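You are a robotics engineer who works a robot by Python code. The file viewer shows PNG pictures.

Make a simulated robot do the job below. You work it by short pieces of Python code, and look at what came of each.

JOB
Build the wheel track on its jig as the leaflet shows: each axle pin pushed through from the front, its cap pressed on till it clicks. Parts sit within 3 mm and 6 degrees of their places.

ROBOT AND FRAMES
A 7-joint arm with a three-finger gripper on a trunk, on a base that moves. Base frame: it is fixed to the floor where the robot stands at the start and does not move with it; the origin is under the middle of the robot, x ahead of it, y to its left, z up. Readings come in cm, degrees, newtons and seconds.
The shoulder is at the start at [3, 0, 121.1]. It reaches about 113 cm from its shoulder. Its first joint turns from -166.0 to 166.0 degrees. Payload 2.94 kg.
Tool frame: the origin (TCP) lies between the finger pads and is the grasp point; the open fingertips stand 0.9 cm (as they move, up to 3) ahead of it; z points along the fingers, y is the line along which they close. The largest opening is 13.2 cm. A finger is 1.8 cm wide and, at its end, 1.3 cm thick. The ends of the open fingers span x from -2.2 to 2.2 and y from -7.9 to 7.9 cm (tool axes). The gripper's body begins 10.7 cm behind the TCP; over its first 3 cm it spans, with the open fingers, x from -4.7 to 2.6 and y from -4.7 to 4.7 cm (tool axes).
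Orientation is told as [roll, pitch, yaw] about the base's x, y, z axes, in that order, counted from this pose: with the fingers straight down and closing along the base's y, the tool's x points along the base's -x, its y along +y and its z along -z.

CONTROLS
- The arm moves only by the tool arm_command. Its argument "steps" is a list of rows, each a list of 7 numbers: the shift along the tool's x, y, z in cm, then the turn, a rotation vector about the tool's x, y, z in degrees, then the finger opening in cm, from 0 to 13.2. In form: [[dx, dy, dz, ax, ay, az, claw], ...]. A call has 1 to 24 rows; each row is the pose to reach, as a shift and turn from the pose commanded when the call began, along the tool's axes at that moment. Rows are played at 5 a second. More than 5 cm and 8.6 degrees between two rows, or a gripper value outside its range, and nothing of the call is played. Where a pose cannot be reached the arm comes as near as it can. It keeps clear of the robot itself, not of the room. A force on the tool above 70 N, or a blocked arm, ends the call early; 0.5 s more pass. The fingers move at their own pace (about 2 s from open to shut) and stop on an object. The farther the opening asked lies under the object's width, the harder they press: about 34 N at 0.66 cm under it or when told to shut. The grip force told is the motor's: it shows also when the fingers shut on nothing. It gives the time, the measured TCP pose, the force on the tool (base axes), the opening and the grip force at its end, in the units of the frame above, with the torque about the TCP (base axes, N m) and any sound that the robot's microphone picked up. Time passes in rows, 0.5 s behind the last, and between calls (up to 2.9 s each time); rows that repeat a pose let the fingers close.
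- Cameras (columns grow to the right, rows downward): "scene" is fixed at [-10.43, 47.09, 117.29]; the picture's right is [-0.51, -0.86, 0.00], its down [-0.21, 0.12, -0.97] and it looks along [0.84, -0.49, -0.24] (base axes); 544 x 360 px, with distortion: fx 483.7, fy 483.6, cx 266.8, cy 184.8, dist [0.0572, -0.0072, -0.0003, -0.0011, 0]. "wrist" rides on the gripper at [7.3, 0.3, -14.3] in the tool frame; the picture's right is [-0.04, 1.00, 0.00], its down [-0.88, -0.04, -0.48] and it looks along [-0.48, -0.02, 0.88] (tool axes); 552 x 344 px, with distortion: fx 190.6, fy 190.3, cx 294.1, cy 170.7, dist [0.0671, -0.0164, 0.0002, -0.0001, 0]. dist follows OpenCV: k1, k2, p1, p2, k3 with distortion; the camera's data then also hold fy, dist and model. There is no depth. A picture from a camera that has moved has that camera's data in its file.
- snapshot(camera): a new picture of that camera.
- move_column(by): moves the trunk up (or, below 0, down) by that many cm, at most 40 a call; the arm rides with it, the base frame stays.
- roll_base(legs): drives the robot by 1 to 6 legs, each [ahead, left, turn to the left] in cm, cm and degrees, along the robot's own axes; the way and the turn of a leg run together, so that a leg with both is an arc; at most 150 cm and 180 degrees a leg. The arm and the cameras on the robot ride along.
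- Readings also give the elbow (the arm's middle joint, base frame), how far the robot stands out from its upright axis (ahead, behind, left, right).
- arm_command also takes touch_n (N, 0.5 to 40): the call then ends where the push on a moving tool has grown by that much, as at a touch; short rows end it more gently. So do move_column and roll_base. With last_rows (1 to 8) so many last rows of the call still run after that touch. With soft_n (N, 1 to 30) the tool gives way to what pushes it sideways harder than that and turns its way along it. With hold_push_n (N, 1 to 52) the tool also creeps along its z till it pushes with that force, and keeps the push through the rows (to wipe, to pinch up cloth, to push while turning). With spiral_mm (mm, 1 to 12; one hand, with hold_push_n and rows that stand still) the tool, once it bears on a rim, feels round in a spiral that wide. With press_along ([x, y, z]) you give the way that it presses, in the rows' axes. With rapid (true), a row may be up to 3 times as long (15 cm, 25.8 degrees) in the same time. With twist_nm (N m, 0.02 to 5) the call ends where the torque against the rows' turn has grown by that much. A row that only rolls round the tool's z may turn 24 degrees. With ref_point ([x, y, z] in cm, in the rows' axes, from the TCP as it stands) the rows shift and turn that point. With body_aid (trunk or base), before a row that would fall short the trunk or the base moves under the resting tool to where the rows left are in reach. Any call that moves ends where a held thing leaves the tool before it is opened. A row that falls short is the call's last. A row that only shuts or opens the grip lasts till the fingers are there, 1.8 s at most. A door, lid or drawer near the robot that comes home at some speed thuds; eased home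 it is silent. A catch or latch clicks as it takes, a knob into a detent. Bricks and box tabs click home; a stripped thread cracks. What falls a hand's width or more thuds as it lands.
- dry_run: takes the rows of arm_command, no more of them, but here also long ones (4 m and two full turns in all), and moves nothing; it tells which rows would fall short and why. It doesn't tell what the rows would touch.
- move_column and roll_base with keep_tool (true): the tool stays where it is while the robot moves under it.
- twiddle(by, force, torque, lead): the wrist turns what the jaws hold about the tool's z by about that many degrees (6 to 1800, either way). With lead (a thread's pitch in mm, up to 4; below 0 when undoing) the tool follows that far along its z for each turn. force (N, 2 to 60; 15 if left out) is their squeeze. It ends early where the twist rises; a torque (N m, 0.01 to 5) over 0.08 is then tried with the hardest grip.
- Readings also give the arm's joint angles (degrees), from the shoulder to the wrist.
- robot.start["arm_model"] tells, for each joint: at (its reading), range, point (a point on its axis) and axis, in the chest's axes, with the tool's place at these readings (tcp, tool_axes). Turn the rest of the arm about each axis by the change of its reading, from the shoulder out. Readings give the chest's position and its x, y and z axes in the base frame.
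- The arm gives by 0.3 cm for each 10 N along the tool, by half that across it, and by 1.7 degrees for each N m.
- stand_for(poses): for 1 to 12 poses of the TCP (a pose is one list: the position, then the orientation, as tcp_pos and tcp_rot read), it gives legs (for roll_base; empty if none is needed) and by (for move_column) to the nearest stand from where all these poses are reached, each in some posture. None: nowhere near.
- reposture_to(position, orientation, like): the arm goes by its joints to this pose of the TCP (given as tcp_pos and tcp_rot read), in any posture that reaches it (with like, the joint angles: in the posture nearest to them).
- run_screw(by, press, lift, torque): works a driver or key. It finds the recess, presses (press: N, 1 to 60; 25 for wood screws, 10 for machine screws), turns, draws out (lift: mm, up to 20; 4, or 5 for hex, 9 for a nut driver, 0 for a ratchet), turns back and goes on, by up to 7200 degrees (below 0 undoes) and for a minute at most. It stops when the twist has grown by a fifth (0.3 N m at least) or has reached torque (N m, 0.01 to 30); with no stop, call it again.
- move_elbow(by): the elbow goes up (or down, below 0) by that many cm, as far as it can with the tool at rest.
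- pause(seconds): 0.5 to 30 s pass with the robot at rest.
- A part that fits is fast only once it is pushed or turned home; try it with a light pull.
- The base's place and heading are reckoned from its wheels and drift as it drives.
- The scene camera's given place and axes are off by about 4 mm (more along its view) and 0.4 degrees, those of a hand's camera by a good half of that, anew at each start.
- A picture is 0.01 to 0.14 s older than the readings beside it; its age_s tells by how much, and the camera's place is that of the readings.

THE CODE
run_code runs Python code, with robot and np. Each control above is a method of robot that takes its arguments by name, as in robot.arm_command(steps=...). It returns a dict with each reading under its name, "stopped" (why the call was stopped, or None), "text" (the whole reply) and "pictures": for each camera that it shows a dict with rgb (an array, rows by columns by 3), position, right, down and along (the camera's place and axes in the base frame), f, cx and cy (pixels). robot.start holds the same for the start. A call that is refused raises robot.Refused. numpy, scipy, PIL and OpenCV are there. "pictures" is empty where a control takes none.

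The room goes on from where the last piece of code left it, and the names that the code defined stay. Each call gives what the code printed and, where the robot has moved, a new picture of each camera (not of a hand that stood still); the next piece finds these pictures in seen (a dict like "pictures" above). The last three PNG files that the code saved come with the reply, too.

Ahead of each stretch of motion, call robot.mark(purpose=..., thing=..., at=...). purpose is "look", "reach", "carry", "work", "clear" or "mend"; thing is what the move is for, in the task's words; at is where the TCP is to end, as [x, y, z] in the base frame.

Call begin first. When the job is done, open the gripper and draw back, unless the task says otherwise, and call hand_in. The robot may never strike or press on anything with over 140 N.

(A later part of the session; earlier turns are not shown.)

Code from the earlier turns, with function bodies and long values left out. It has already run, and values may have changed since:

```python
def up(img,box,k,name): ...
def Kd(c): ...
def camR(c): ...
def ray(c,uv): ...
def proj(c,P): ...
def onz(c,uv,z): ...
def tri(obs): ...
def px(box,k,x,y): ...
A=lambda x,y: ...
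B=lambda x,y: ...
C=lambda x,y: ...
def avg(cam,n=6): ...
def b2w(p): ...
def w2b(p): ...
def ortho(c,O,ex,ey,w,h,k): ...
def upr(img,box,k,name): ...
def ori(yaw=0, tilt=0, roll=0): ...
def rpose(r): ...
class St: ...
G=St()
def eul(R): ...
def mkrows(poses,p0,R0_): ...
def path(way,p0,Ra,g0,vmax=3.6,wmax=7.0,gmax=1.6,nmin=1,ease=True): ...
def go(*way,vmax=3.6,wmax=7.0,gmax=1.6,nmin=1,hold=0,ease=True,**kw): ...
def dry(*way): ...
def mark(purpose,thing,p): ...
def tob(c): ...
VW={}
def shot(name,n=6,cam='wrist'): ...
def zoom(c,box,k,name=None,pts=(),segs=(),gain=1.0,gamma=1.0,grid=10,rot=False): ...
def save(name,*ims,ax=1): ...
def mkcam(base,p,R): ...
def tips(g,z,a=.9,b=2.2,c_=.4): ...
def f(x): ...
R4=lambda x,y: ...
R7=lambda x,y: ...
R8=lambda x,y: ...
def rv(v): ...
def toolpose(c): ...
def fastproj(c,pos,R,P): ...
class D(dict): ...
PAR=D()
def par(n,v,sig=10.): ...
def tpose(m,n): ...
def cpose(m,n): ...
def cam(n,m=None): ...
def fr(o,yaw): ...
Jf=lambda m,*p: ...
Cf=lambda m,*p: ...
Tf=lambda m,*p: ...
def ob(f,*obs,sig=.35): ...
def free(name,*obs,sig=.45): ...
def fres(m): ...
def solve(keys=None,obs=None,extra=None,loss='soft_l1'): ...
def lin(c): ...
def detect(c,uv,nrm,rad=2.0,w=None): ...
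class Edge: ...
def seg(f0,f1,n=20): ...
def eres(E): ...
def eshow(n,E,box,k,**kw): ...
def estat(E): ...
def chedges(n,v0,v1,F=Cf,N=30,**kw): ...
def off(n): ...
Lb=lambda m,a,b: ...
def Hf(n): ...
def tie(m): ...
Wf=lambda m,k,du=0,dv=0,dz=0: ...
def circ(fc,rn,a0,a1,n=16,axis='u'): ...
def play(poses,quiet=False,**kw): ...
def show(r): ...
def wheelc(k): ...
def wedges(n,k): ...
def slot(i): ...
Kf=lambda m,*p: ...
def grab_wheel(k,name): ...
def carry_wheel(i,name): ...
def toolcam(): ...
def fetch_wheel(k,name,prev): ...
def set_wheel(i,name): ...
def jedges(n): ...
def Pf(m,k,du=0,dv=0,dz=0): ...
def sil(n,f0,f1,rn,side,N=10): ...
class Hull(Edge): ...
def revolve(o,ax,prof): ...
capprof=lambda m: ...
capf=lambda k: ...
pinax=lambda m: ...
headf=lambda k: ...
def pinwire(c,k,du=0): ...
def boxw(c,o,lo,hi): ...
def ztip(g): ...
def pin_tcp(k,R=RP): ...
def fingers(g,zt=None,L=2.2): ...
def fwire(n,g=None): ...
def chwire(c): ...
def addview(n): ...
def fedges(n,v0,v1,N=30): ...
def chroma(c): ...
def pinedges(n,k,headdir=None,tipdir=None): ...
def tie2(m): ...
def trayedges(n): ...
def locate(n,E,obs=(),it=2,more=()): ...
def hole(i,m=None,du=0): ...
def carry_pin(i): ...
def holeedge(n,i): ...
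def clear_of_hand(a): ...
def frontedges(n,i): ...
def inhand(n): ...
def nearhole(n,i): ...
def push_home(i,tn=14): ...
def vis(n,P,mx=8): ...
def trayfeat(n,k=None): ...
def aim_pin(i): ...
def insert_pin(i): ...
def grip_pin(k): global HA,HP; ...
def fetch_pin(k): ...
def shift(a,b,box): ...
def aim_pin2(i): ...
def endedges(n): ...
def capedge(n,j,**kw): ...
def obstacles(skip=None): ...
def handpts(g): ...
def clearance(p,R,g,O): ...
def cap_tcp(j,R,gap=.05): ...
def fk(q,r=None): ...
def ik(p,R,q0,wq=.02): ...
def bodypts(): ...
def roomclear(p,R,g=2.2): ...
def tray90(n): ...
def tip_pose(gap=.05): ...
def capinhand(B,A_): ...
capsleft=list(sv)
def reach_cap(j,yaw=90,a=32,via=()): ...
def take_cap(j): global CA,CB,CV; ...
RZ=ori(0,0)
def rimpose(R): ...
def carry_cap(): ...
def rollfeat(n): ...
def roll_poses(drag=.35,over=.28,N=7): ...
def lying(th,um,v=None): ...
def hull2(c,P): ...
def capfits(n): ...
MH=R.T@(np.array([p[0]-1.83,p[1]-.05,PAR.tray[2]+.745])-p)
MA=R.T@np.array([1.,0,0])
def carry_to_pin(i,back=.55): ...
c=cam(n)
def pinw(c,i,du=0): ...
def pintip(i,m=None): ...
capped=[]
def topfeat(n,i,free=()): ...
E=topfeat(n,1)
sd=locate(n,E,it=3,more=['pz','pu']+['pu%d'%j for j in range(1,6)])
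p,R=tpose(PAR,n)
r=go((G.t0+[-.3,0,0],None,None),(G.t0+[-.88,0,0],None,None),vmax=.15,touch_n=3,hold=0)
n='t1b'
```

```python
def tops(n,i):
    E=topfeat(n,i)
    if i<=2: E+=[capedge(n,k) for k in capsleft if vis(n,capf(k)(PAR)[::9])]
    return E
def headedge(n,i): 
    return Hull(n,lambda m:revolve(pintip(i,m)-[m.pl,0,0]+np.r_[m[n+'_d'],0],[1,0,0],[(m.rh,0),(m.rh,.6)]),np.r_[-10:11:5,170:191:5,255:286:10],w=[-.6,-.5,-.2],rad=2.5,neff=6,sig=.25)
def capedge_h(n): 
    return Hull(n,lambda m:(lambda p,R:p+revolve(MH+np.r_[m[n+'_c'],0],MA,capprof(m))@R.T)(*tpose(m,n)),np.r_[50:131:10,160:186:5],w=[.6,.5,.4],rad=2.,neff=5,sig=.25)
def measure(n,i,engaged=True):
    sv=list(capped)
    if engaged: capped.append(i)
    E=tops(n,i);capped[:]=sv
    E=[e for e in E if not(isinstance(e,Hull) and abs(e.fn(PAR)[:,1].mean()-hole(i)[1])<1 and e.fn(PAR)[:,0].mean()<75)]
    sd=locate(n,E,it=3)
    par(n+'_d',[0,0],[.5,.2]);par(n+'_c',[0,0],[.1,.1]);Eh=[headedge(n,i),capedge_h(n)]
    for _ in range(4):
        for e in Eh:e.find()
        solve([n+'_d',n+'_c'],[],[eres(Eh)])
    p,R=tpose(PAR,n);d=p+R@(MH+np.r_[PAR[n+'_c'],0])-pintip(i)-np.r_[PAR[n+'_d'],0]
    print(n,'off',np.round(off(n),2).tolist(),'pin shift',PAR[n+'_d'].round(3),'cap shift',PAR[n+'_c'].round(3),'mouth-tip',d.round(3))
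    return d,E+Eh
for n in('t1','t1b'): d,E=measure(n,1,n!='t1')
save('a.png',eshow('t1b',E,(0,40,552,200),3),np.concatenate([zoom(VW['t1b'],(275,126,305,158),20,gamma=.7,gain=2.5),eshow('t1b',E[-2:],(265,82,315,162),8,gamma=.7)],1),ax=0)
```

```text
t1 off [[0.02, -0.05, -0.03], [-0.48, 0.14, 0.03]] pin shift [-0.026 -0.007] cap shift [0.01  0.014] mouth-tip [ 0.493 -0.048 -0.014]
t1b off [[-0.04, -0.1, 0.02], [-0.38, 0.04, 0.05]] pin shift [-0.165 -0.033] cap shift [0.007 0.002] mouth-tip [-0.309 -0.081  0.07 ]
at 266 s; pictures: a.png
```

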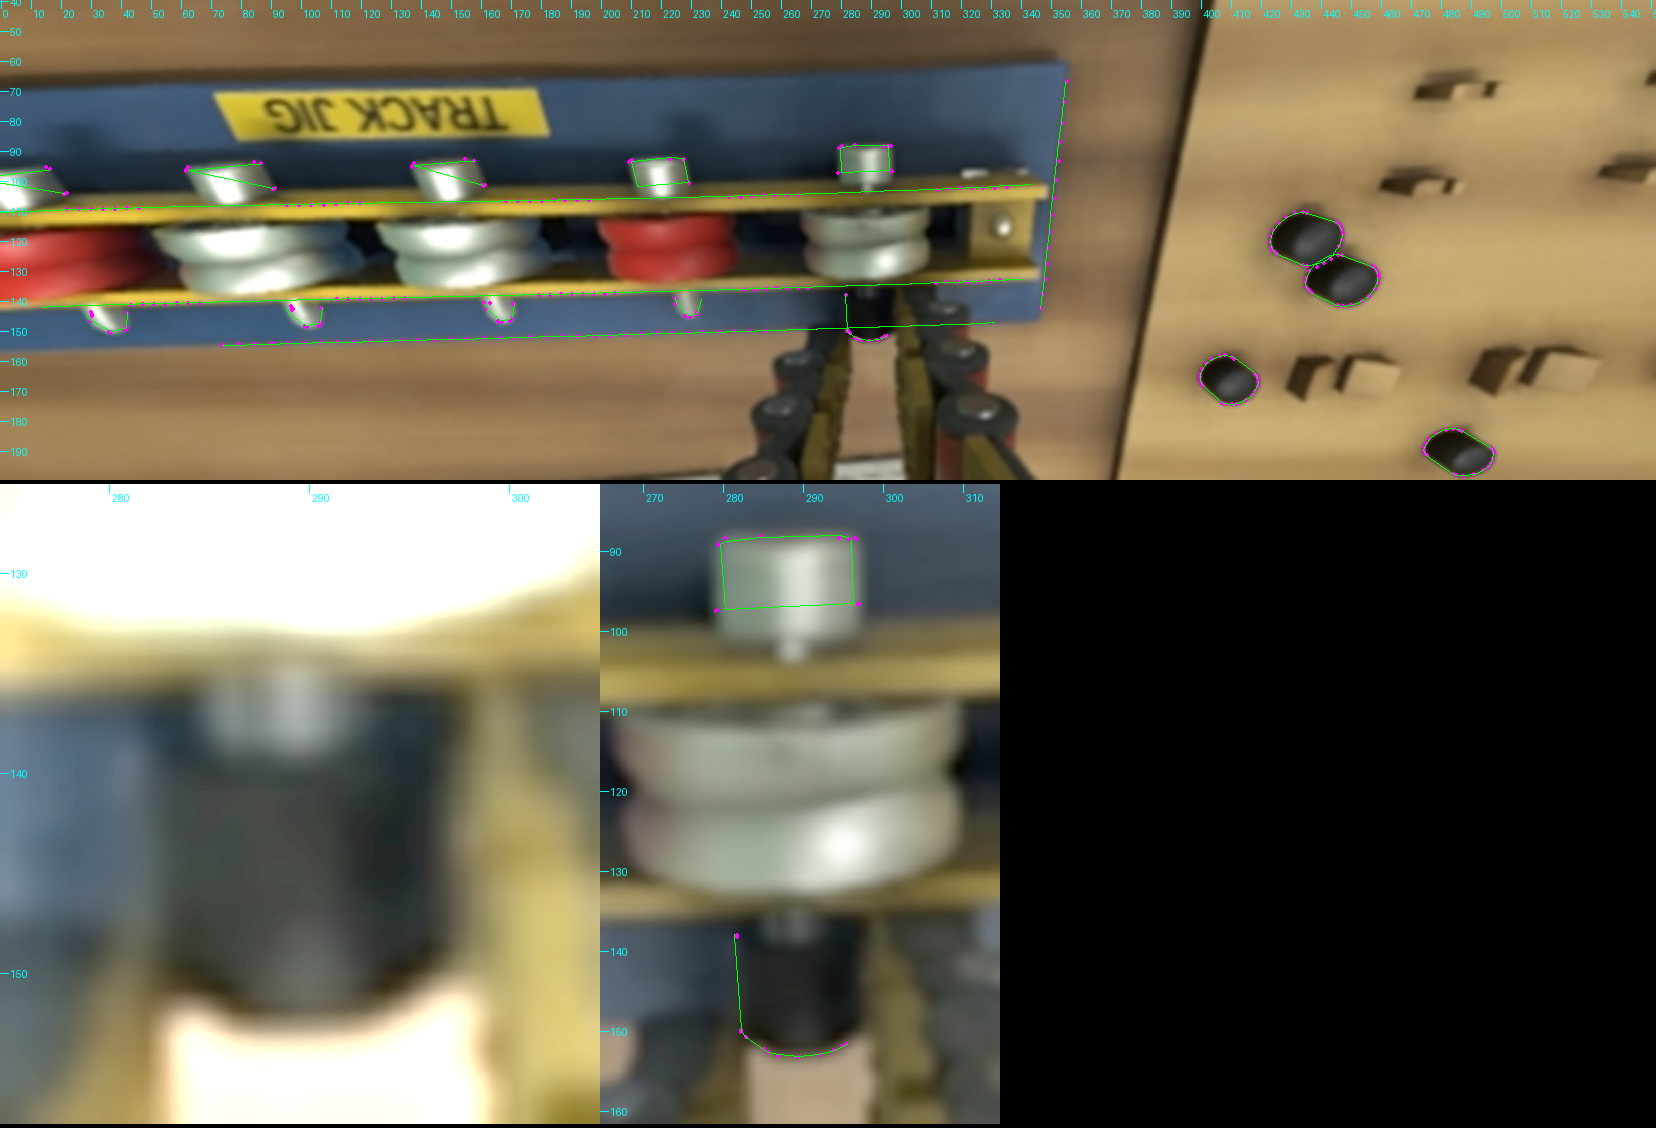

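```python
r=go((G.p+[0,-.08,-.02],None,None),(G.p+[-.2,-.08,-.02],None,None),vmax=.07,touch_n=3,ease=False)
n='t1c';shot(n,8);addview(n);d,E=measure(n,1)
save('a.png',zoom(VW[n],(275,126,305,158),20,gamma=.7,gain=2.5),eshow(n,E[-2:],(265,82,315,162),12,gamma=.7))
```

```text
t 267.1 p [ 79.06 -36.45  86.46] cmd [ 79.03 -36.38  86.42] e [-0.1  0.2  0.1] F [ 0.4 -0.4 -0.1] T [ 0.   -0.06  0.01] open 1.48 gf 17.4 stop 
t1c off [[-0.04, -0.07, -0.04], [-0.38, 0.07, 0.04]] pin shift [-0.175 -0.013] cap shift [0.007 0.029] mouth-tip [-0.496 -0.129 -0.005]
at 267 s; pictures: scene, wrist, a.png
```

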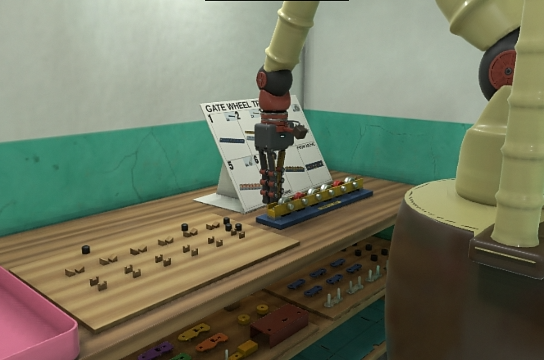

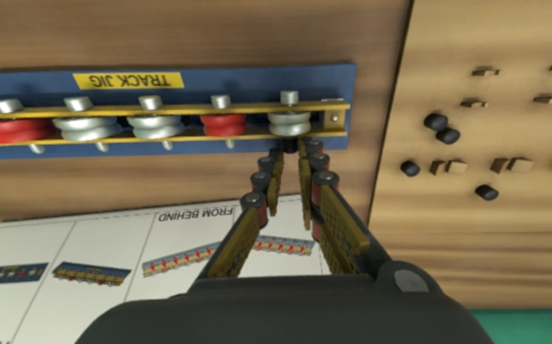

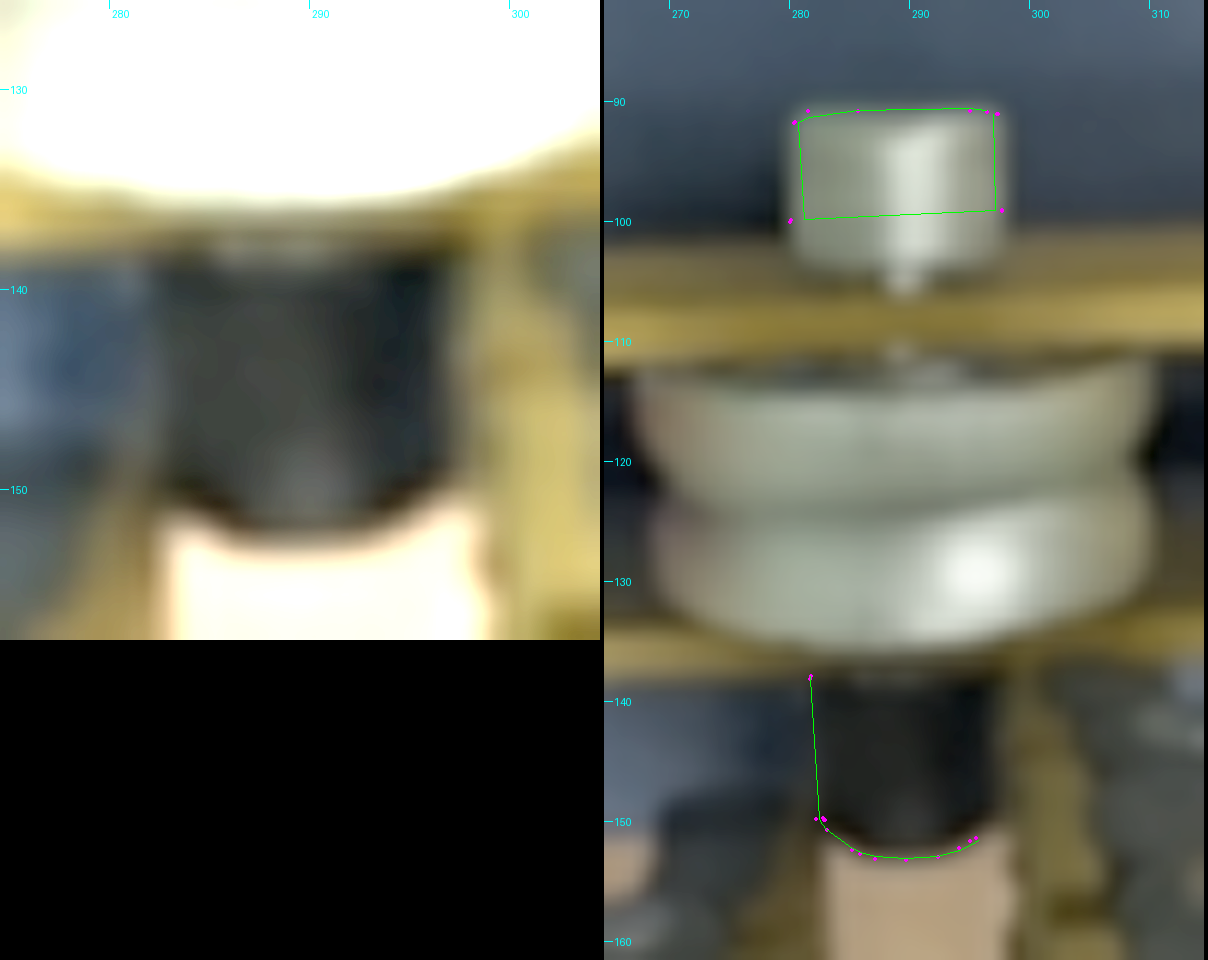

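```python
import inspect
print(G.p,G.g,G.off); show(G.r)
c=shot('s0',6); s=shot('s0s',6,'scene')
save('a.png',zoom(c,(0,0,552,344),3,grid=50))
save('b.png',zoom(c,(255,90,325,190),12,gamma=.8))
save('c.png',zoom(s,(0,0,544,360),3,grid=50))
```

```text
[ 79.03367724 -36.3784686   86.42069046] 1.05 [ 0.02613862 -0.04232786 -0.08538768]
t 267.1 p [ 79.06 -36.45  86.46] cmd [ 79.03 -36.38  86.42] e [-0.1  0.2  0.1] F [ 0.4 -0.4 -0.1] T [ 0.   -0.06  0.01] open 1.48 gf 17.4 stop
at 267 s; pictures: a.png, b.png, c.png
```

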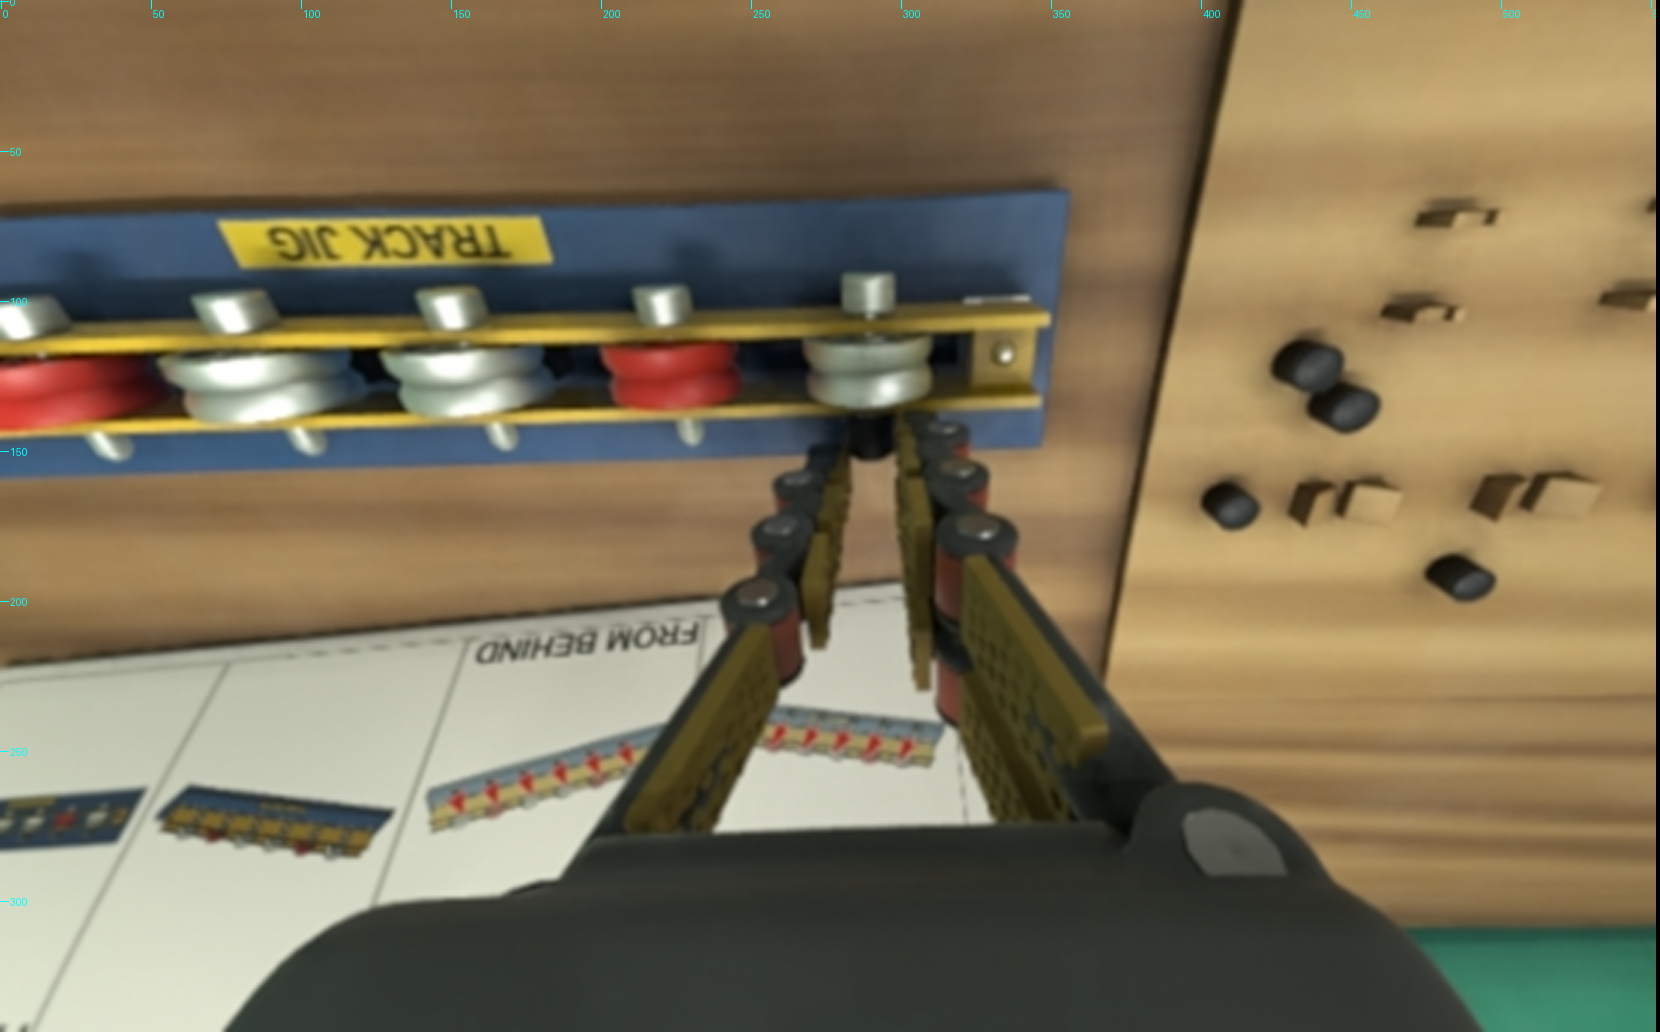

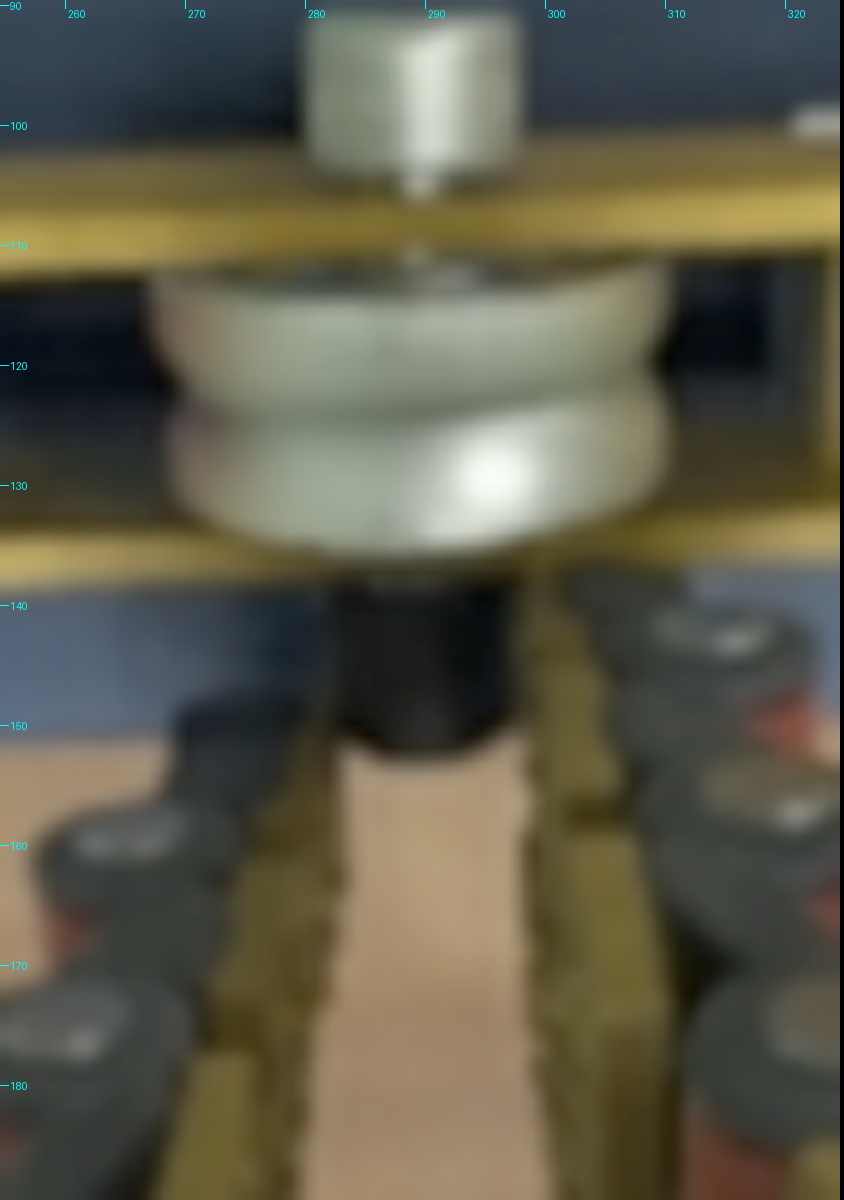

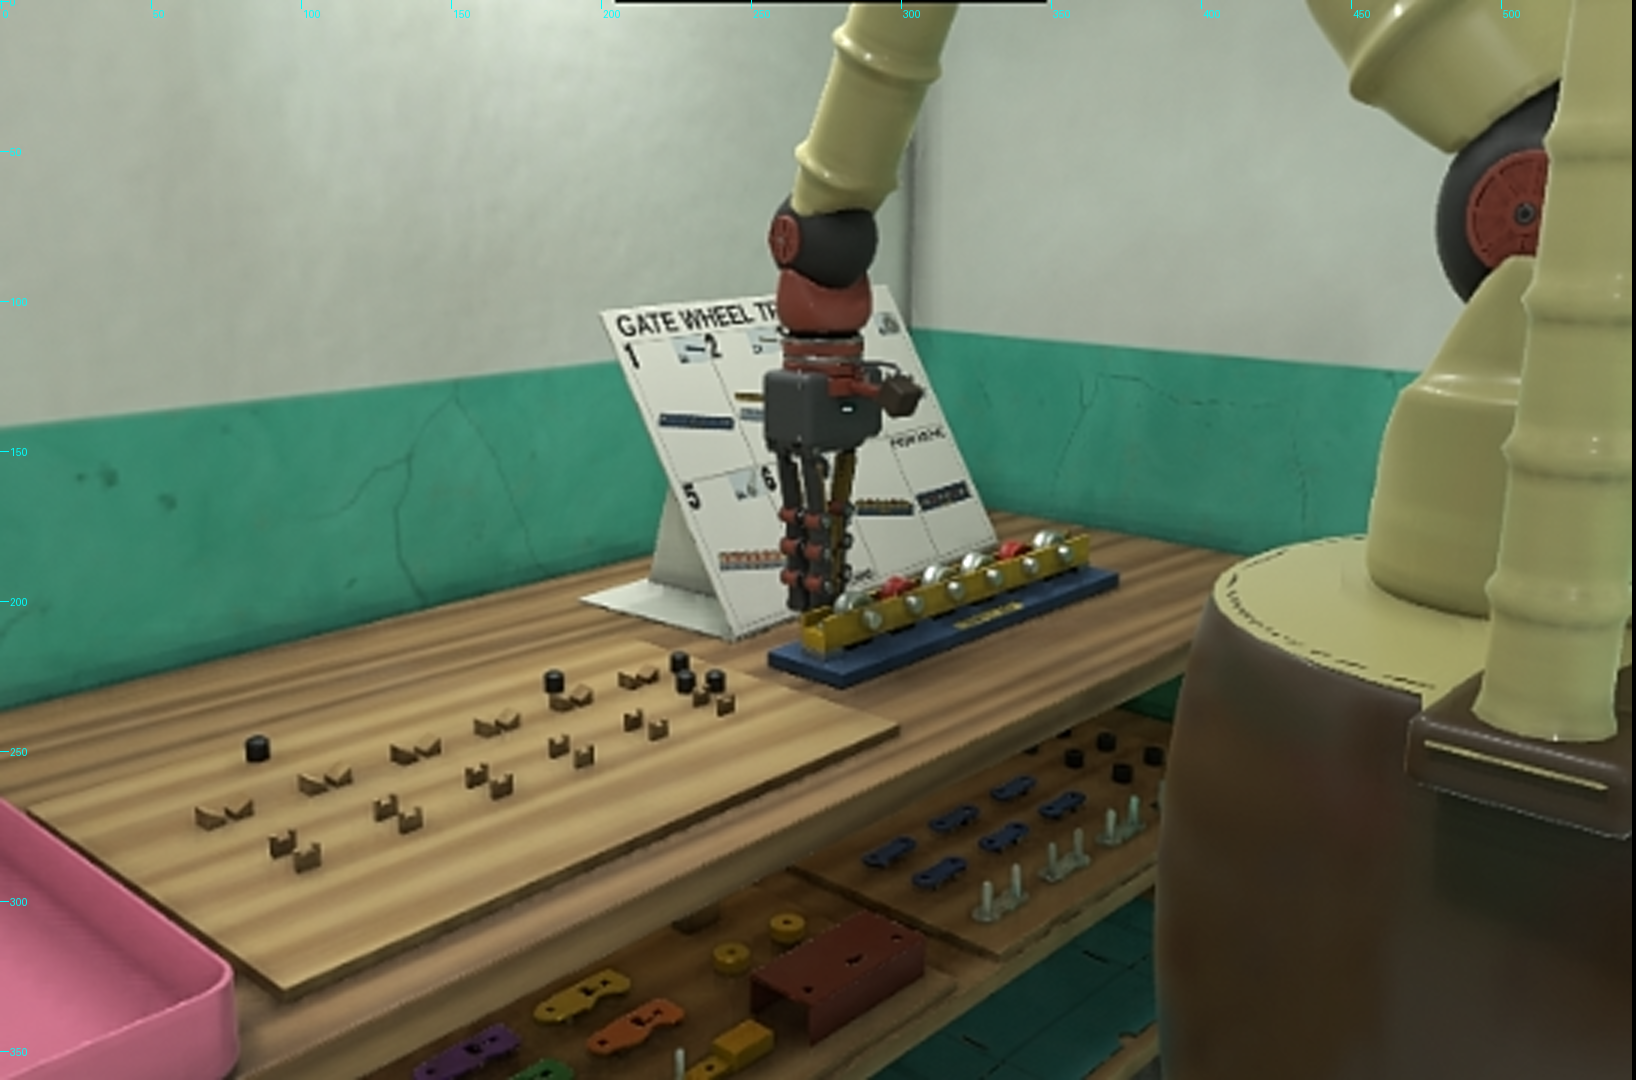

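```python
p=G.p.copy();mark('work','cap',p+G.off+[-.3,0,0])
r=go((p+[-.3,0,0],None,None),vmax=.08,touch_n=3,ease=False)
n='m1z';shot(n,6);addview(n);d,E=measure(n,1)
save('b.png',zoom(VW['s0'],(255,85,325,170),10,gamma=.8),zoom(VW[n],(255,85,325,170),10,gamma=.8))
```

```text
t 268.4 p [ 79.02 -36.44  86.44] cmd [ 78.99 -36.38  86.42] e [-0.3  0.1  0.1] F [ 3.2  0.3 -0.2] T [ 0.04 -0.1  -0.02] open 1.48 gf 17.6 stop stopped in row 4: the force on the tool changed by as much a
m1z off [[-0.06, -0.05, 0.01], [-0.39, 0.1, 0.07]] pin shift [-0.221 -0.013] cap shift [0.007 0.035] mouth-tip [-0.509 -0.101  0.049]
at 268 s; pictures: scene, wrist, b.png
```

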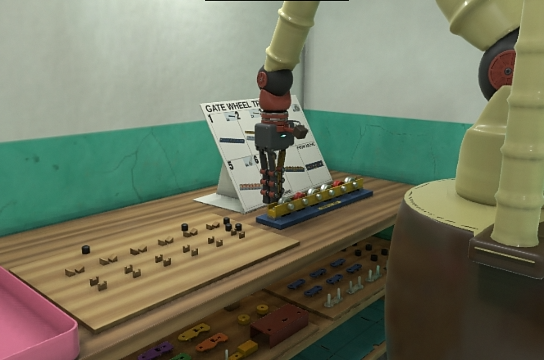

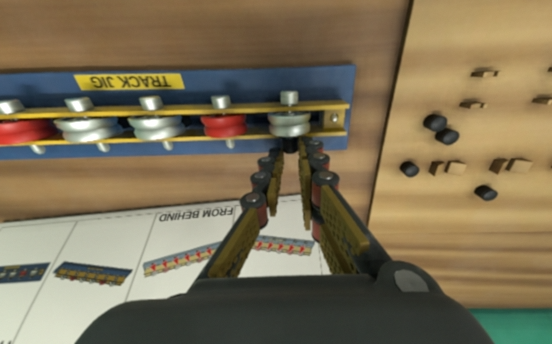

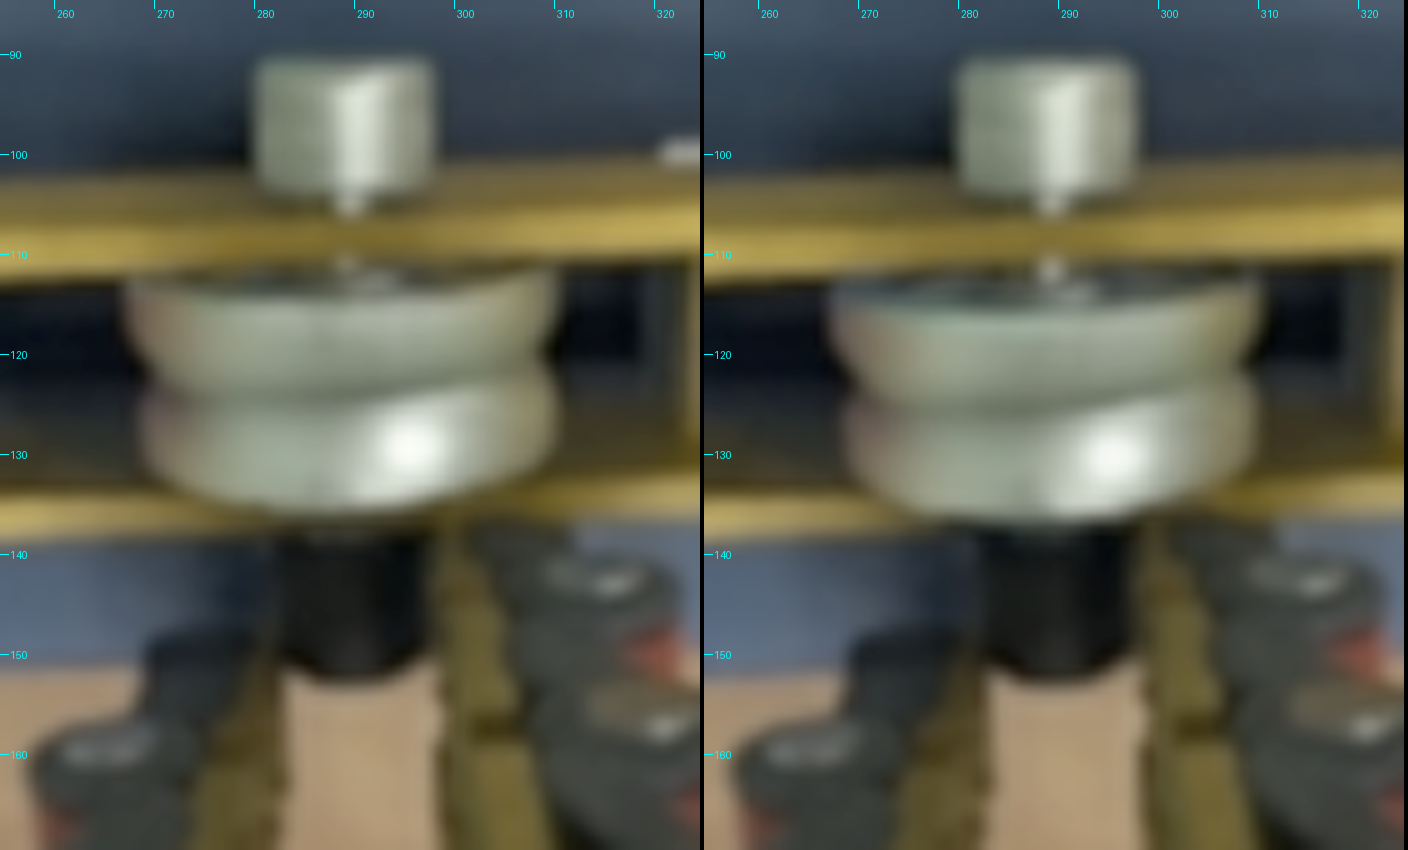

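```python
mark('clear','cap',G.p+G.off)
r=go((G.p+[.02,0,0],None,2.2),gmax=5,hold=1)
n2='m1o';shot(n2,6)
save('b.png',zoom(VW[n],(255,85,325,170),10,gamma=.8),zoom(VW[n2],(255,85,325,170),10,gamma=.8))
```

```text
t 269.4 p [ 78.98 -36.55  86.3 ] cmd [ 79.01 -36.38  86.42] e [-0.3  0.2  0.1] F [ 0.3 -1.3 -0.5] T [ 0.01 -0.    0.  ] open 2.18 gf 0.1 stop
at 269 s; pictures: scene, wrist, b.png
```

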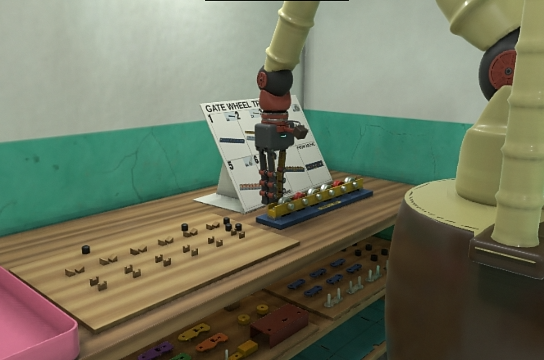

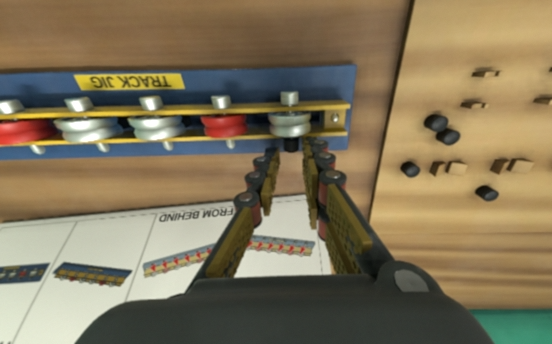

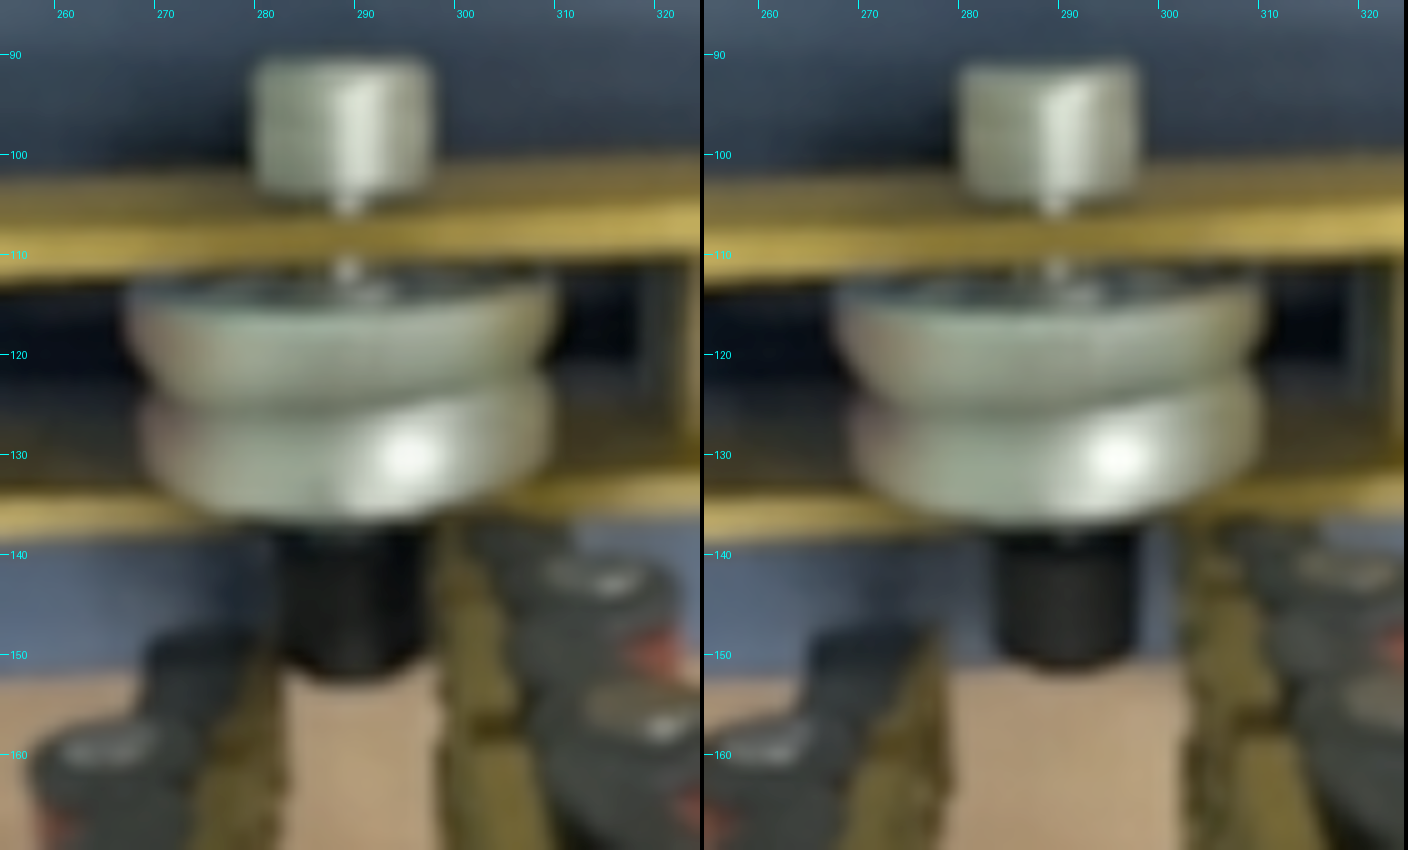

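```python
print([(g,round(float(ztip(g)),2)) for g in (2,4,4.7,5.3,6,7,8)])
R90=ori(90)
def pinch_tcp(i): 
    h=hole(i); return np.array([PAR.K[0]+.25,h[1],h[2]-.8+ztip(4.9)])
print(hole(1),pintip(1),pinch_tcp(1),PAR.K)
p=G.p.copy();w=pinch_tcp(1)
way=[(p+[.1,0,1.6],None,2.4),(p+[-.3,0,3.3],ori(8),3.4),(np.r_[w[0]+1,w[1],p[2]+3.7],ori(60),6),(w+[0,0,2.2],R90,7.2)]
ps=path(way,G.p,G.R,G.g,3.6,7.0,1.6,1,True)
for q in ps: print(q[0].round(2),eul(q[1]).round(0),round(q[2],1))
```

```text
[(2, 2.99), (4, 3.02), (4.7, 3.0), (5.3, 2.96), (6, 2.9), (7, 2.78), (8, 2.62)]
[ 74.33834687 -36.32172102  83.755457  ] [ 77.84646182 -36.3275913   83.71367553] [ 75.83914556 -36.32172102  85.94334706] [ 75.58914556 -50.32383364  84.46858059]
[ 79.1  -36.38  87.54] [0. 0. 0.] 2.3
[ 78.9  -36.38  89.31] [0. 0. 5.] 3.0
[ 78.57 -36.38  89.78] [ 0.  0. 11.] 3.6
[ 78.31 -36.37  89.88] [ 0.  0. 18.] 3.9
[ 78.06 -36.37  89.96] [ 0.  0. 24.] 4.2
[ 77.83 -36.36  90.02] [ 0.  0. 31.] 4.5
[ 77.6  -36.34  90.07] [ 0.  0. 37.] 4.9
[ 77.38 -36.33  90.1 ] [ 0.  0. 44.] 5.2
[ 77.17 -36.33  90.11] [ 0.  0. 50.] 5.5
[ 76.95 -36.32  90.12] [ 0.  0. 57.] 5.8
[ 76.72 -36.32  90.08] [ 0.  0. 63.] 6.1
[ 76.5  -36.32  89.82] [ 0.  0. 70.] 6.4
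[ 76.29 -36.32  89.38] [ 0.  0. 76.] 6.7
[ 76.07 -36.32  88.81] [ 0.  0. 83.] 6.9
[ 75.91 -36.32  88.36] [ 0.  0. 88.] 7.1
[ 75.84 -36.32  88.14] [ 0.  0. 90.] 7.2
at 269 s; pictures: none, as the robot has not moved
```

```python
dry(*way)
mark('reach','cap',w)
r=go(*way)
n='p1a';shot(n,6);addview(n);E=jedges(n);locate(n,E,it=3);print(np.round(off(n),2).tolist())
save('a.png',eshow(n,E,(100,0,480,260),4))
save('b.png',zoom(VW[n],(240,115,345,185),14,gamma=.7))
```

```text
every row is in reach
t 274.5 p [ 75.81 -36.36  87.96] cmd [ 75.84 -36.32  88.14] e [ 0.3  0.  90.1] F [-0.3 -0.4 -0.3] T [0.01 0.05 0.02] open 7.15 gf 0.0 stop 
[[0.01, 0.02, -0.41], [-0.02, 0.27, 0.15]]
at 275 s; pictures: scene, wrist, a.png, b.png
```

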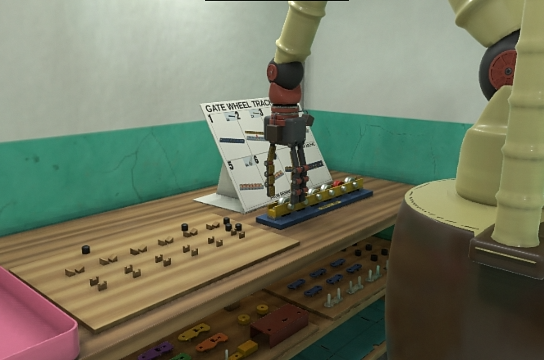

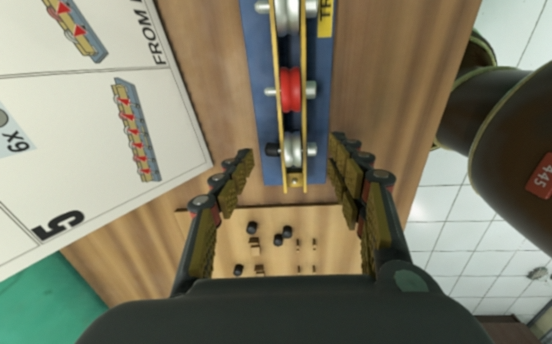

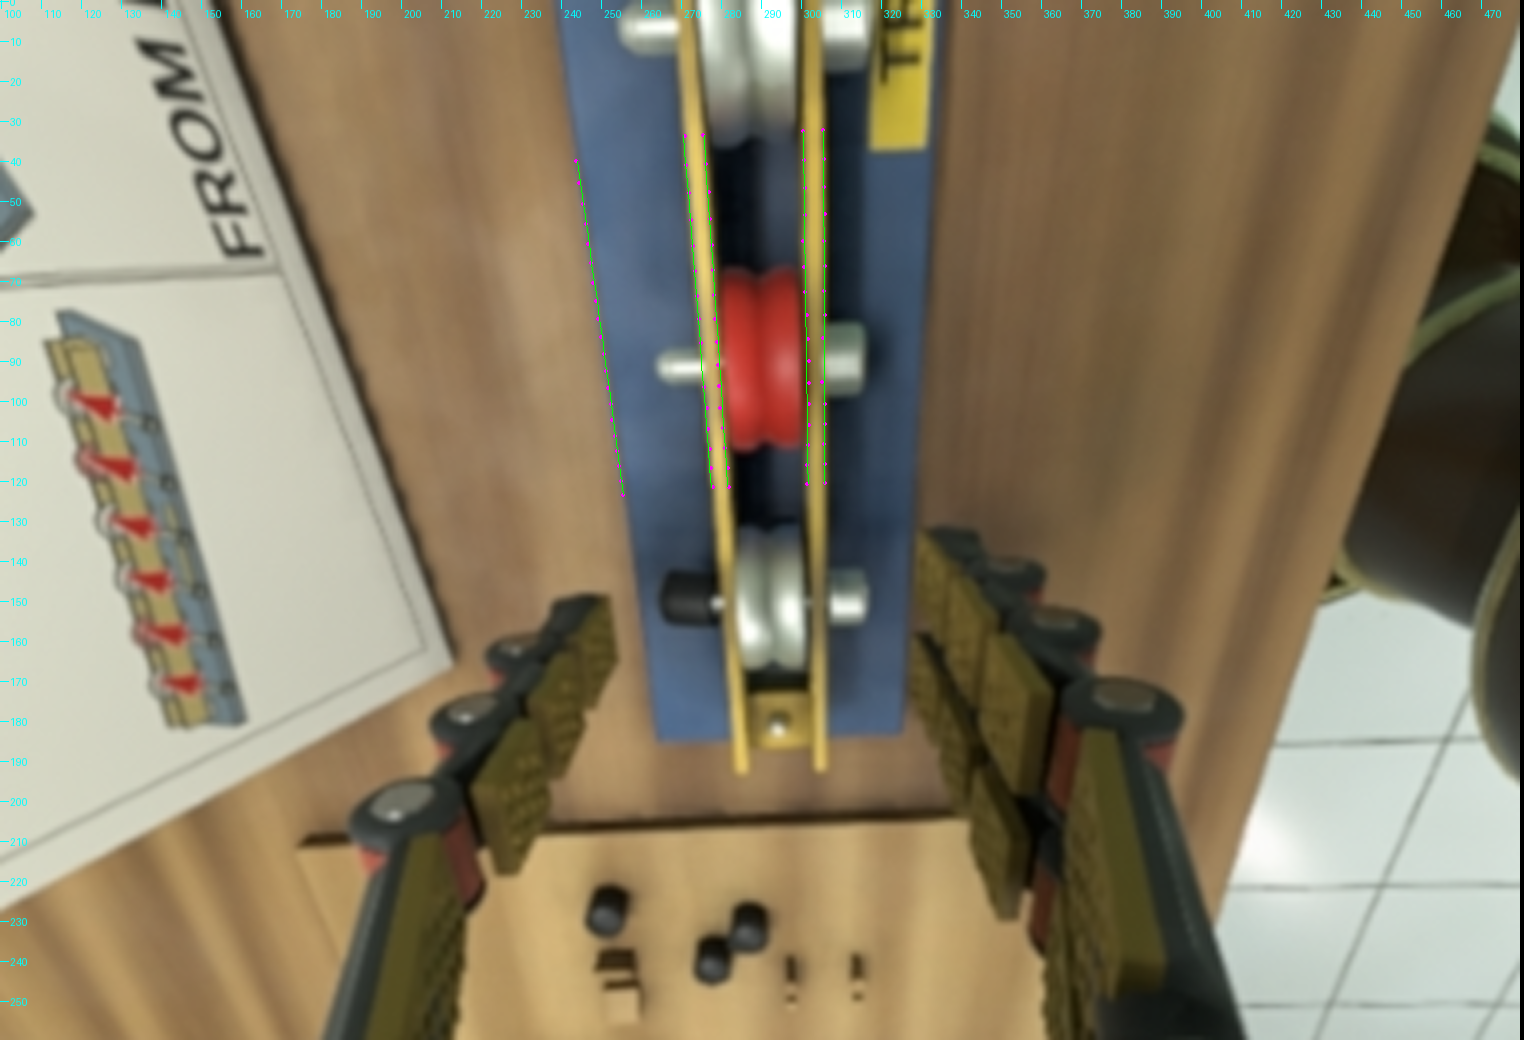

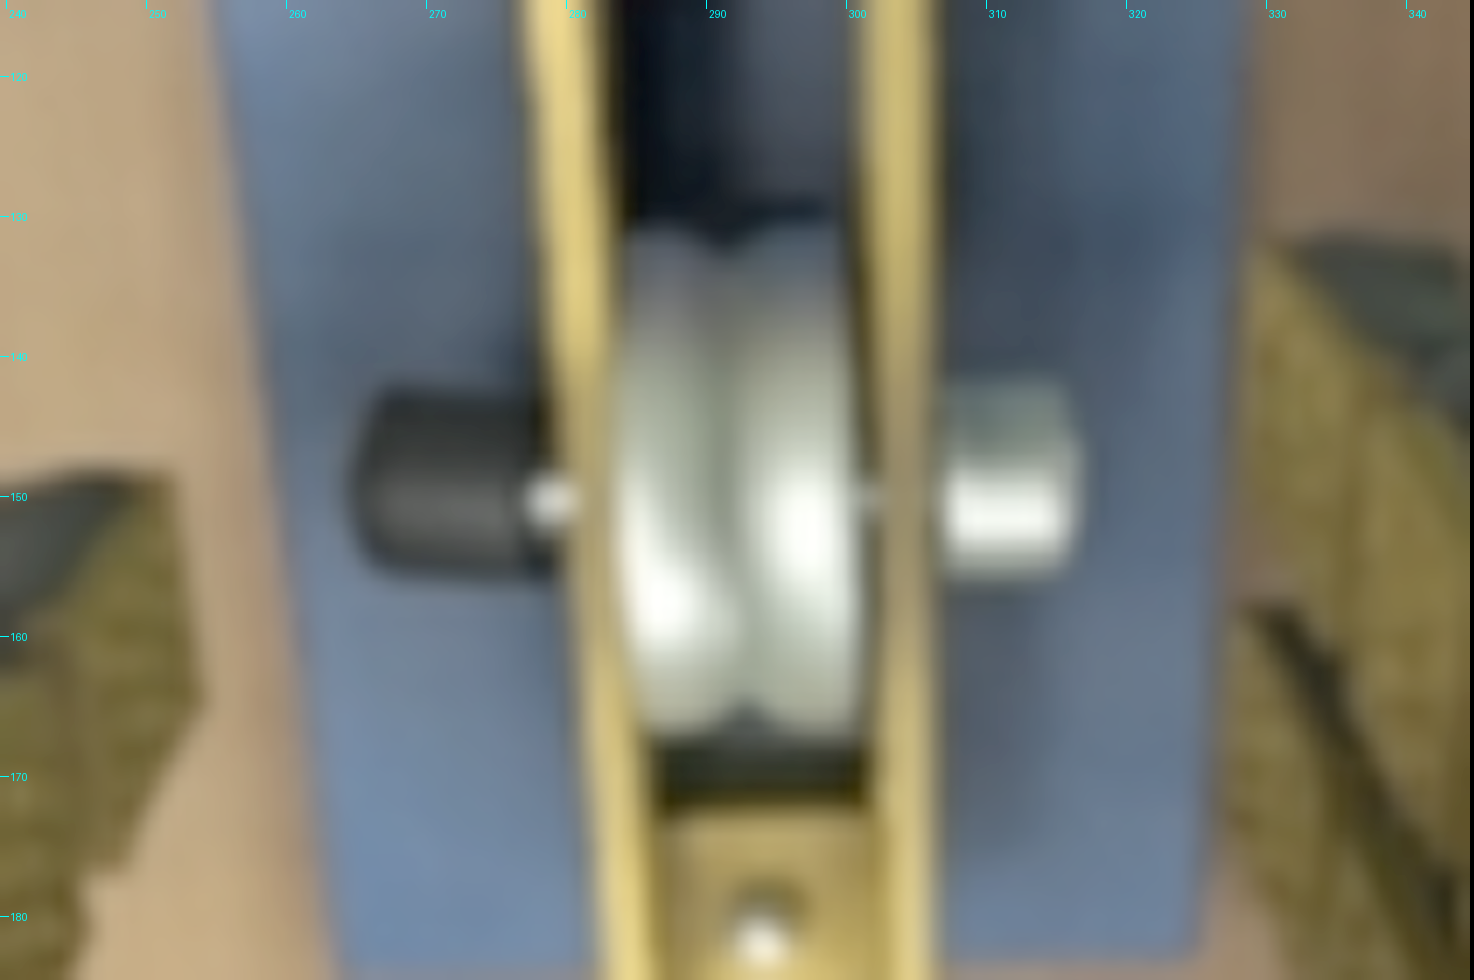

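```python
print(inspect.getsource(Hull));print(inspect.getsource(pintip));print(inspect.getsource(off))
def sidefeat(n,i):
    E=jedges(n);c=cam(n);inpic=lambda a:clear_of_hand(a)&(a[:,1]>4)
    for j in range(1,7):
        t=pintip(j);uv=proj(c,t)[0]
        if not(12<uv[1]<255): continue
        hd=lambda m,j=j:revolve(pintip(j,m)-[m.pl,0,0],[1,0,0],[(m.rh,0),(m.rh,.6)])
        E.append(Hull(n,hd,np.r_[80:101:10,260:281:10],w=[-.6,-.5,-.2],rad=2.5,neff=2,sig=.4))
    for sg in(1,-1):
        E.append(Edge(n,seg(lambda m,sg=sg:Jf(m,1.8,sg*m.jl,0),lambda m,sg=sg:Jf(m,3.5,sg*m.jl,0),8),w=np.array([1,0,-.7])*sg,keep=lambda a:(a[:,1]>4)&(a[:,1]<265)&(a[:,0]>255),rad=2.5,neff=2))
    return E
E=sidefeat(n,1);locate(n,E,it=3);print(np.round(off(n),2).tolist());estat(E)
save('a.png',eshow(n,E,(200,0,380,260),6))
```

```text
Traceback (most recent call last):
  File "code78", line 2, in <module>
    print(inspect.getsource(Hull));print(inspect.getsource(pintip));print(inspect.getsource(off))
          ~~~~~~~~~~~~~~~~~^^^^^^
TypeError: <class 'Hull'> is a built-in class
at 275 s; pictures: none, as the robot has not moved
```

```python
def sidefeat(n,i):
    E=jedges(n);c=cam(n);inpic=lambda a:clear_of_hand(a)&(a[:,1]>4)
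    for j in range(1,7):
        t=pintip(j);uv=proj(c,t)[0]
        if not(12<uv[1]<255): continue
        hd=lambda m,j=j:revolve(pintip(j,m)-[m.pl,0,0],[1,0,0],[(m.rh,0),(m.rh,.6)])
        E.append(Hull(n,hd,np.r_[80:101:10,260:281:10],w=[-.6,-.5,-.2],rad=2.5,neff=2,sig=.4))
    for sg in(1,-1):
        E.append(Edge(n,seg(lambda m,sg=sg:Jf(m,1.8,sg*m.jl,0),lambda m,sg=sg:Jf(m,3.5,sg*m.jl,0),8),w=np.array([1,0,-.7])*sg,keep=lambda a:(a[:,1]>4)&(a[:,1]<265)&(a[:,0]>255),rad=2.5,neff=2))
    return E
E=sidefeat(n,1);locate(n,E,it=3);print(np.round(off(n),2).tolist());estat(E)
save('a.png',eshow(n,E,(200,0,380,260),6))
```

```text
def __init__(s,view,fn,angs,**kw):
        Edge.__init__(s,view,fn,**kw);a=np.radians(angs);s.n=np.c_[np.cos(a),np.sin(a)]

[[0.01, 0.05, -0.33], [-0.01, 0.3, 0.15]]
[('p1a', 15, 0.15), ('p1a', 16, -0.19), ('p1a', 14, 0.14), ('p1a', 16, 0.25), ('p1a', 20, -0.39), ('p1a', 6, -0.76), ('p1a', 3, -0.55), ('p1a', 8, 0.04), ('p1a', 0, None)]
at 275 s; pictures: a.png
```

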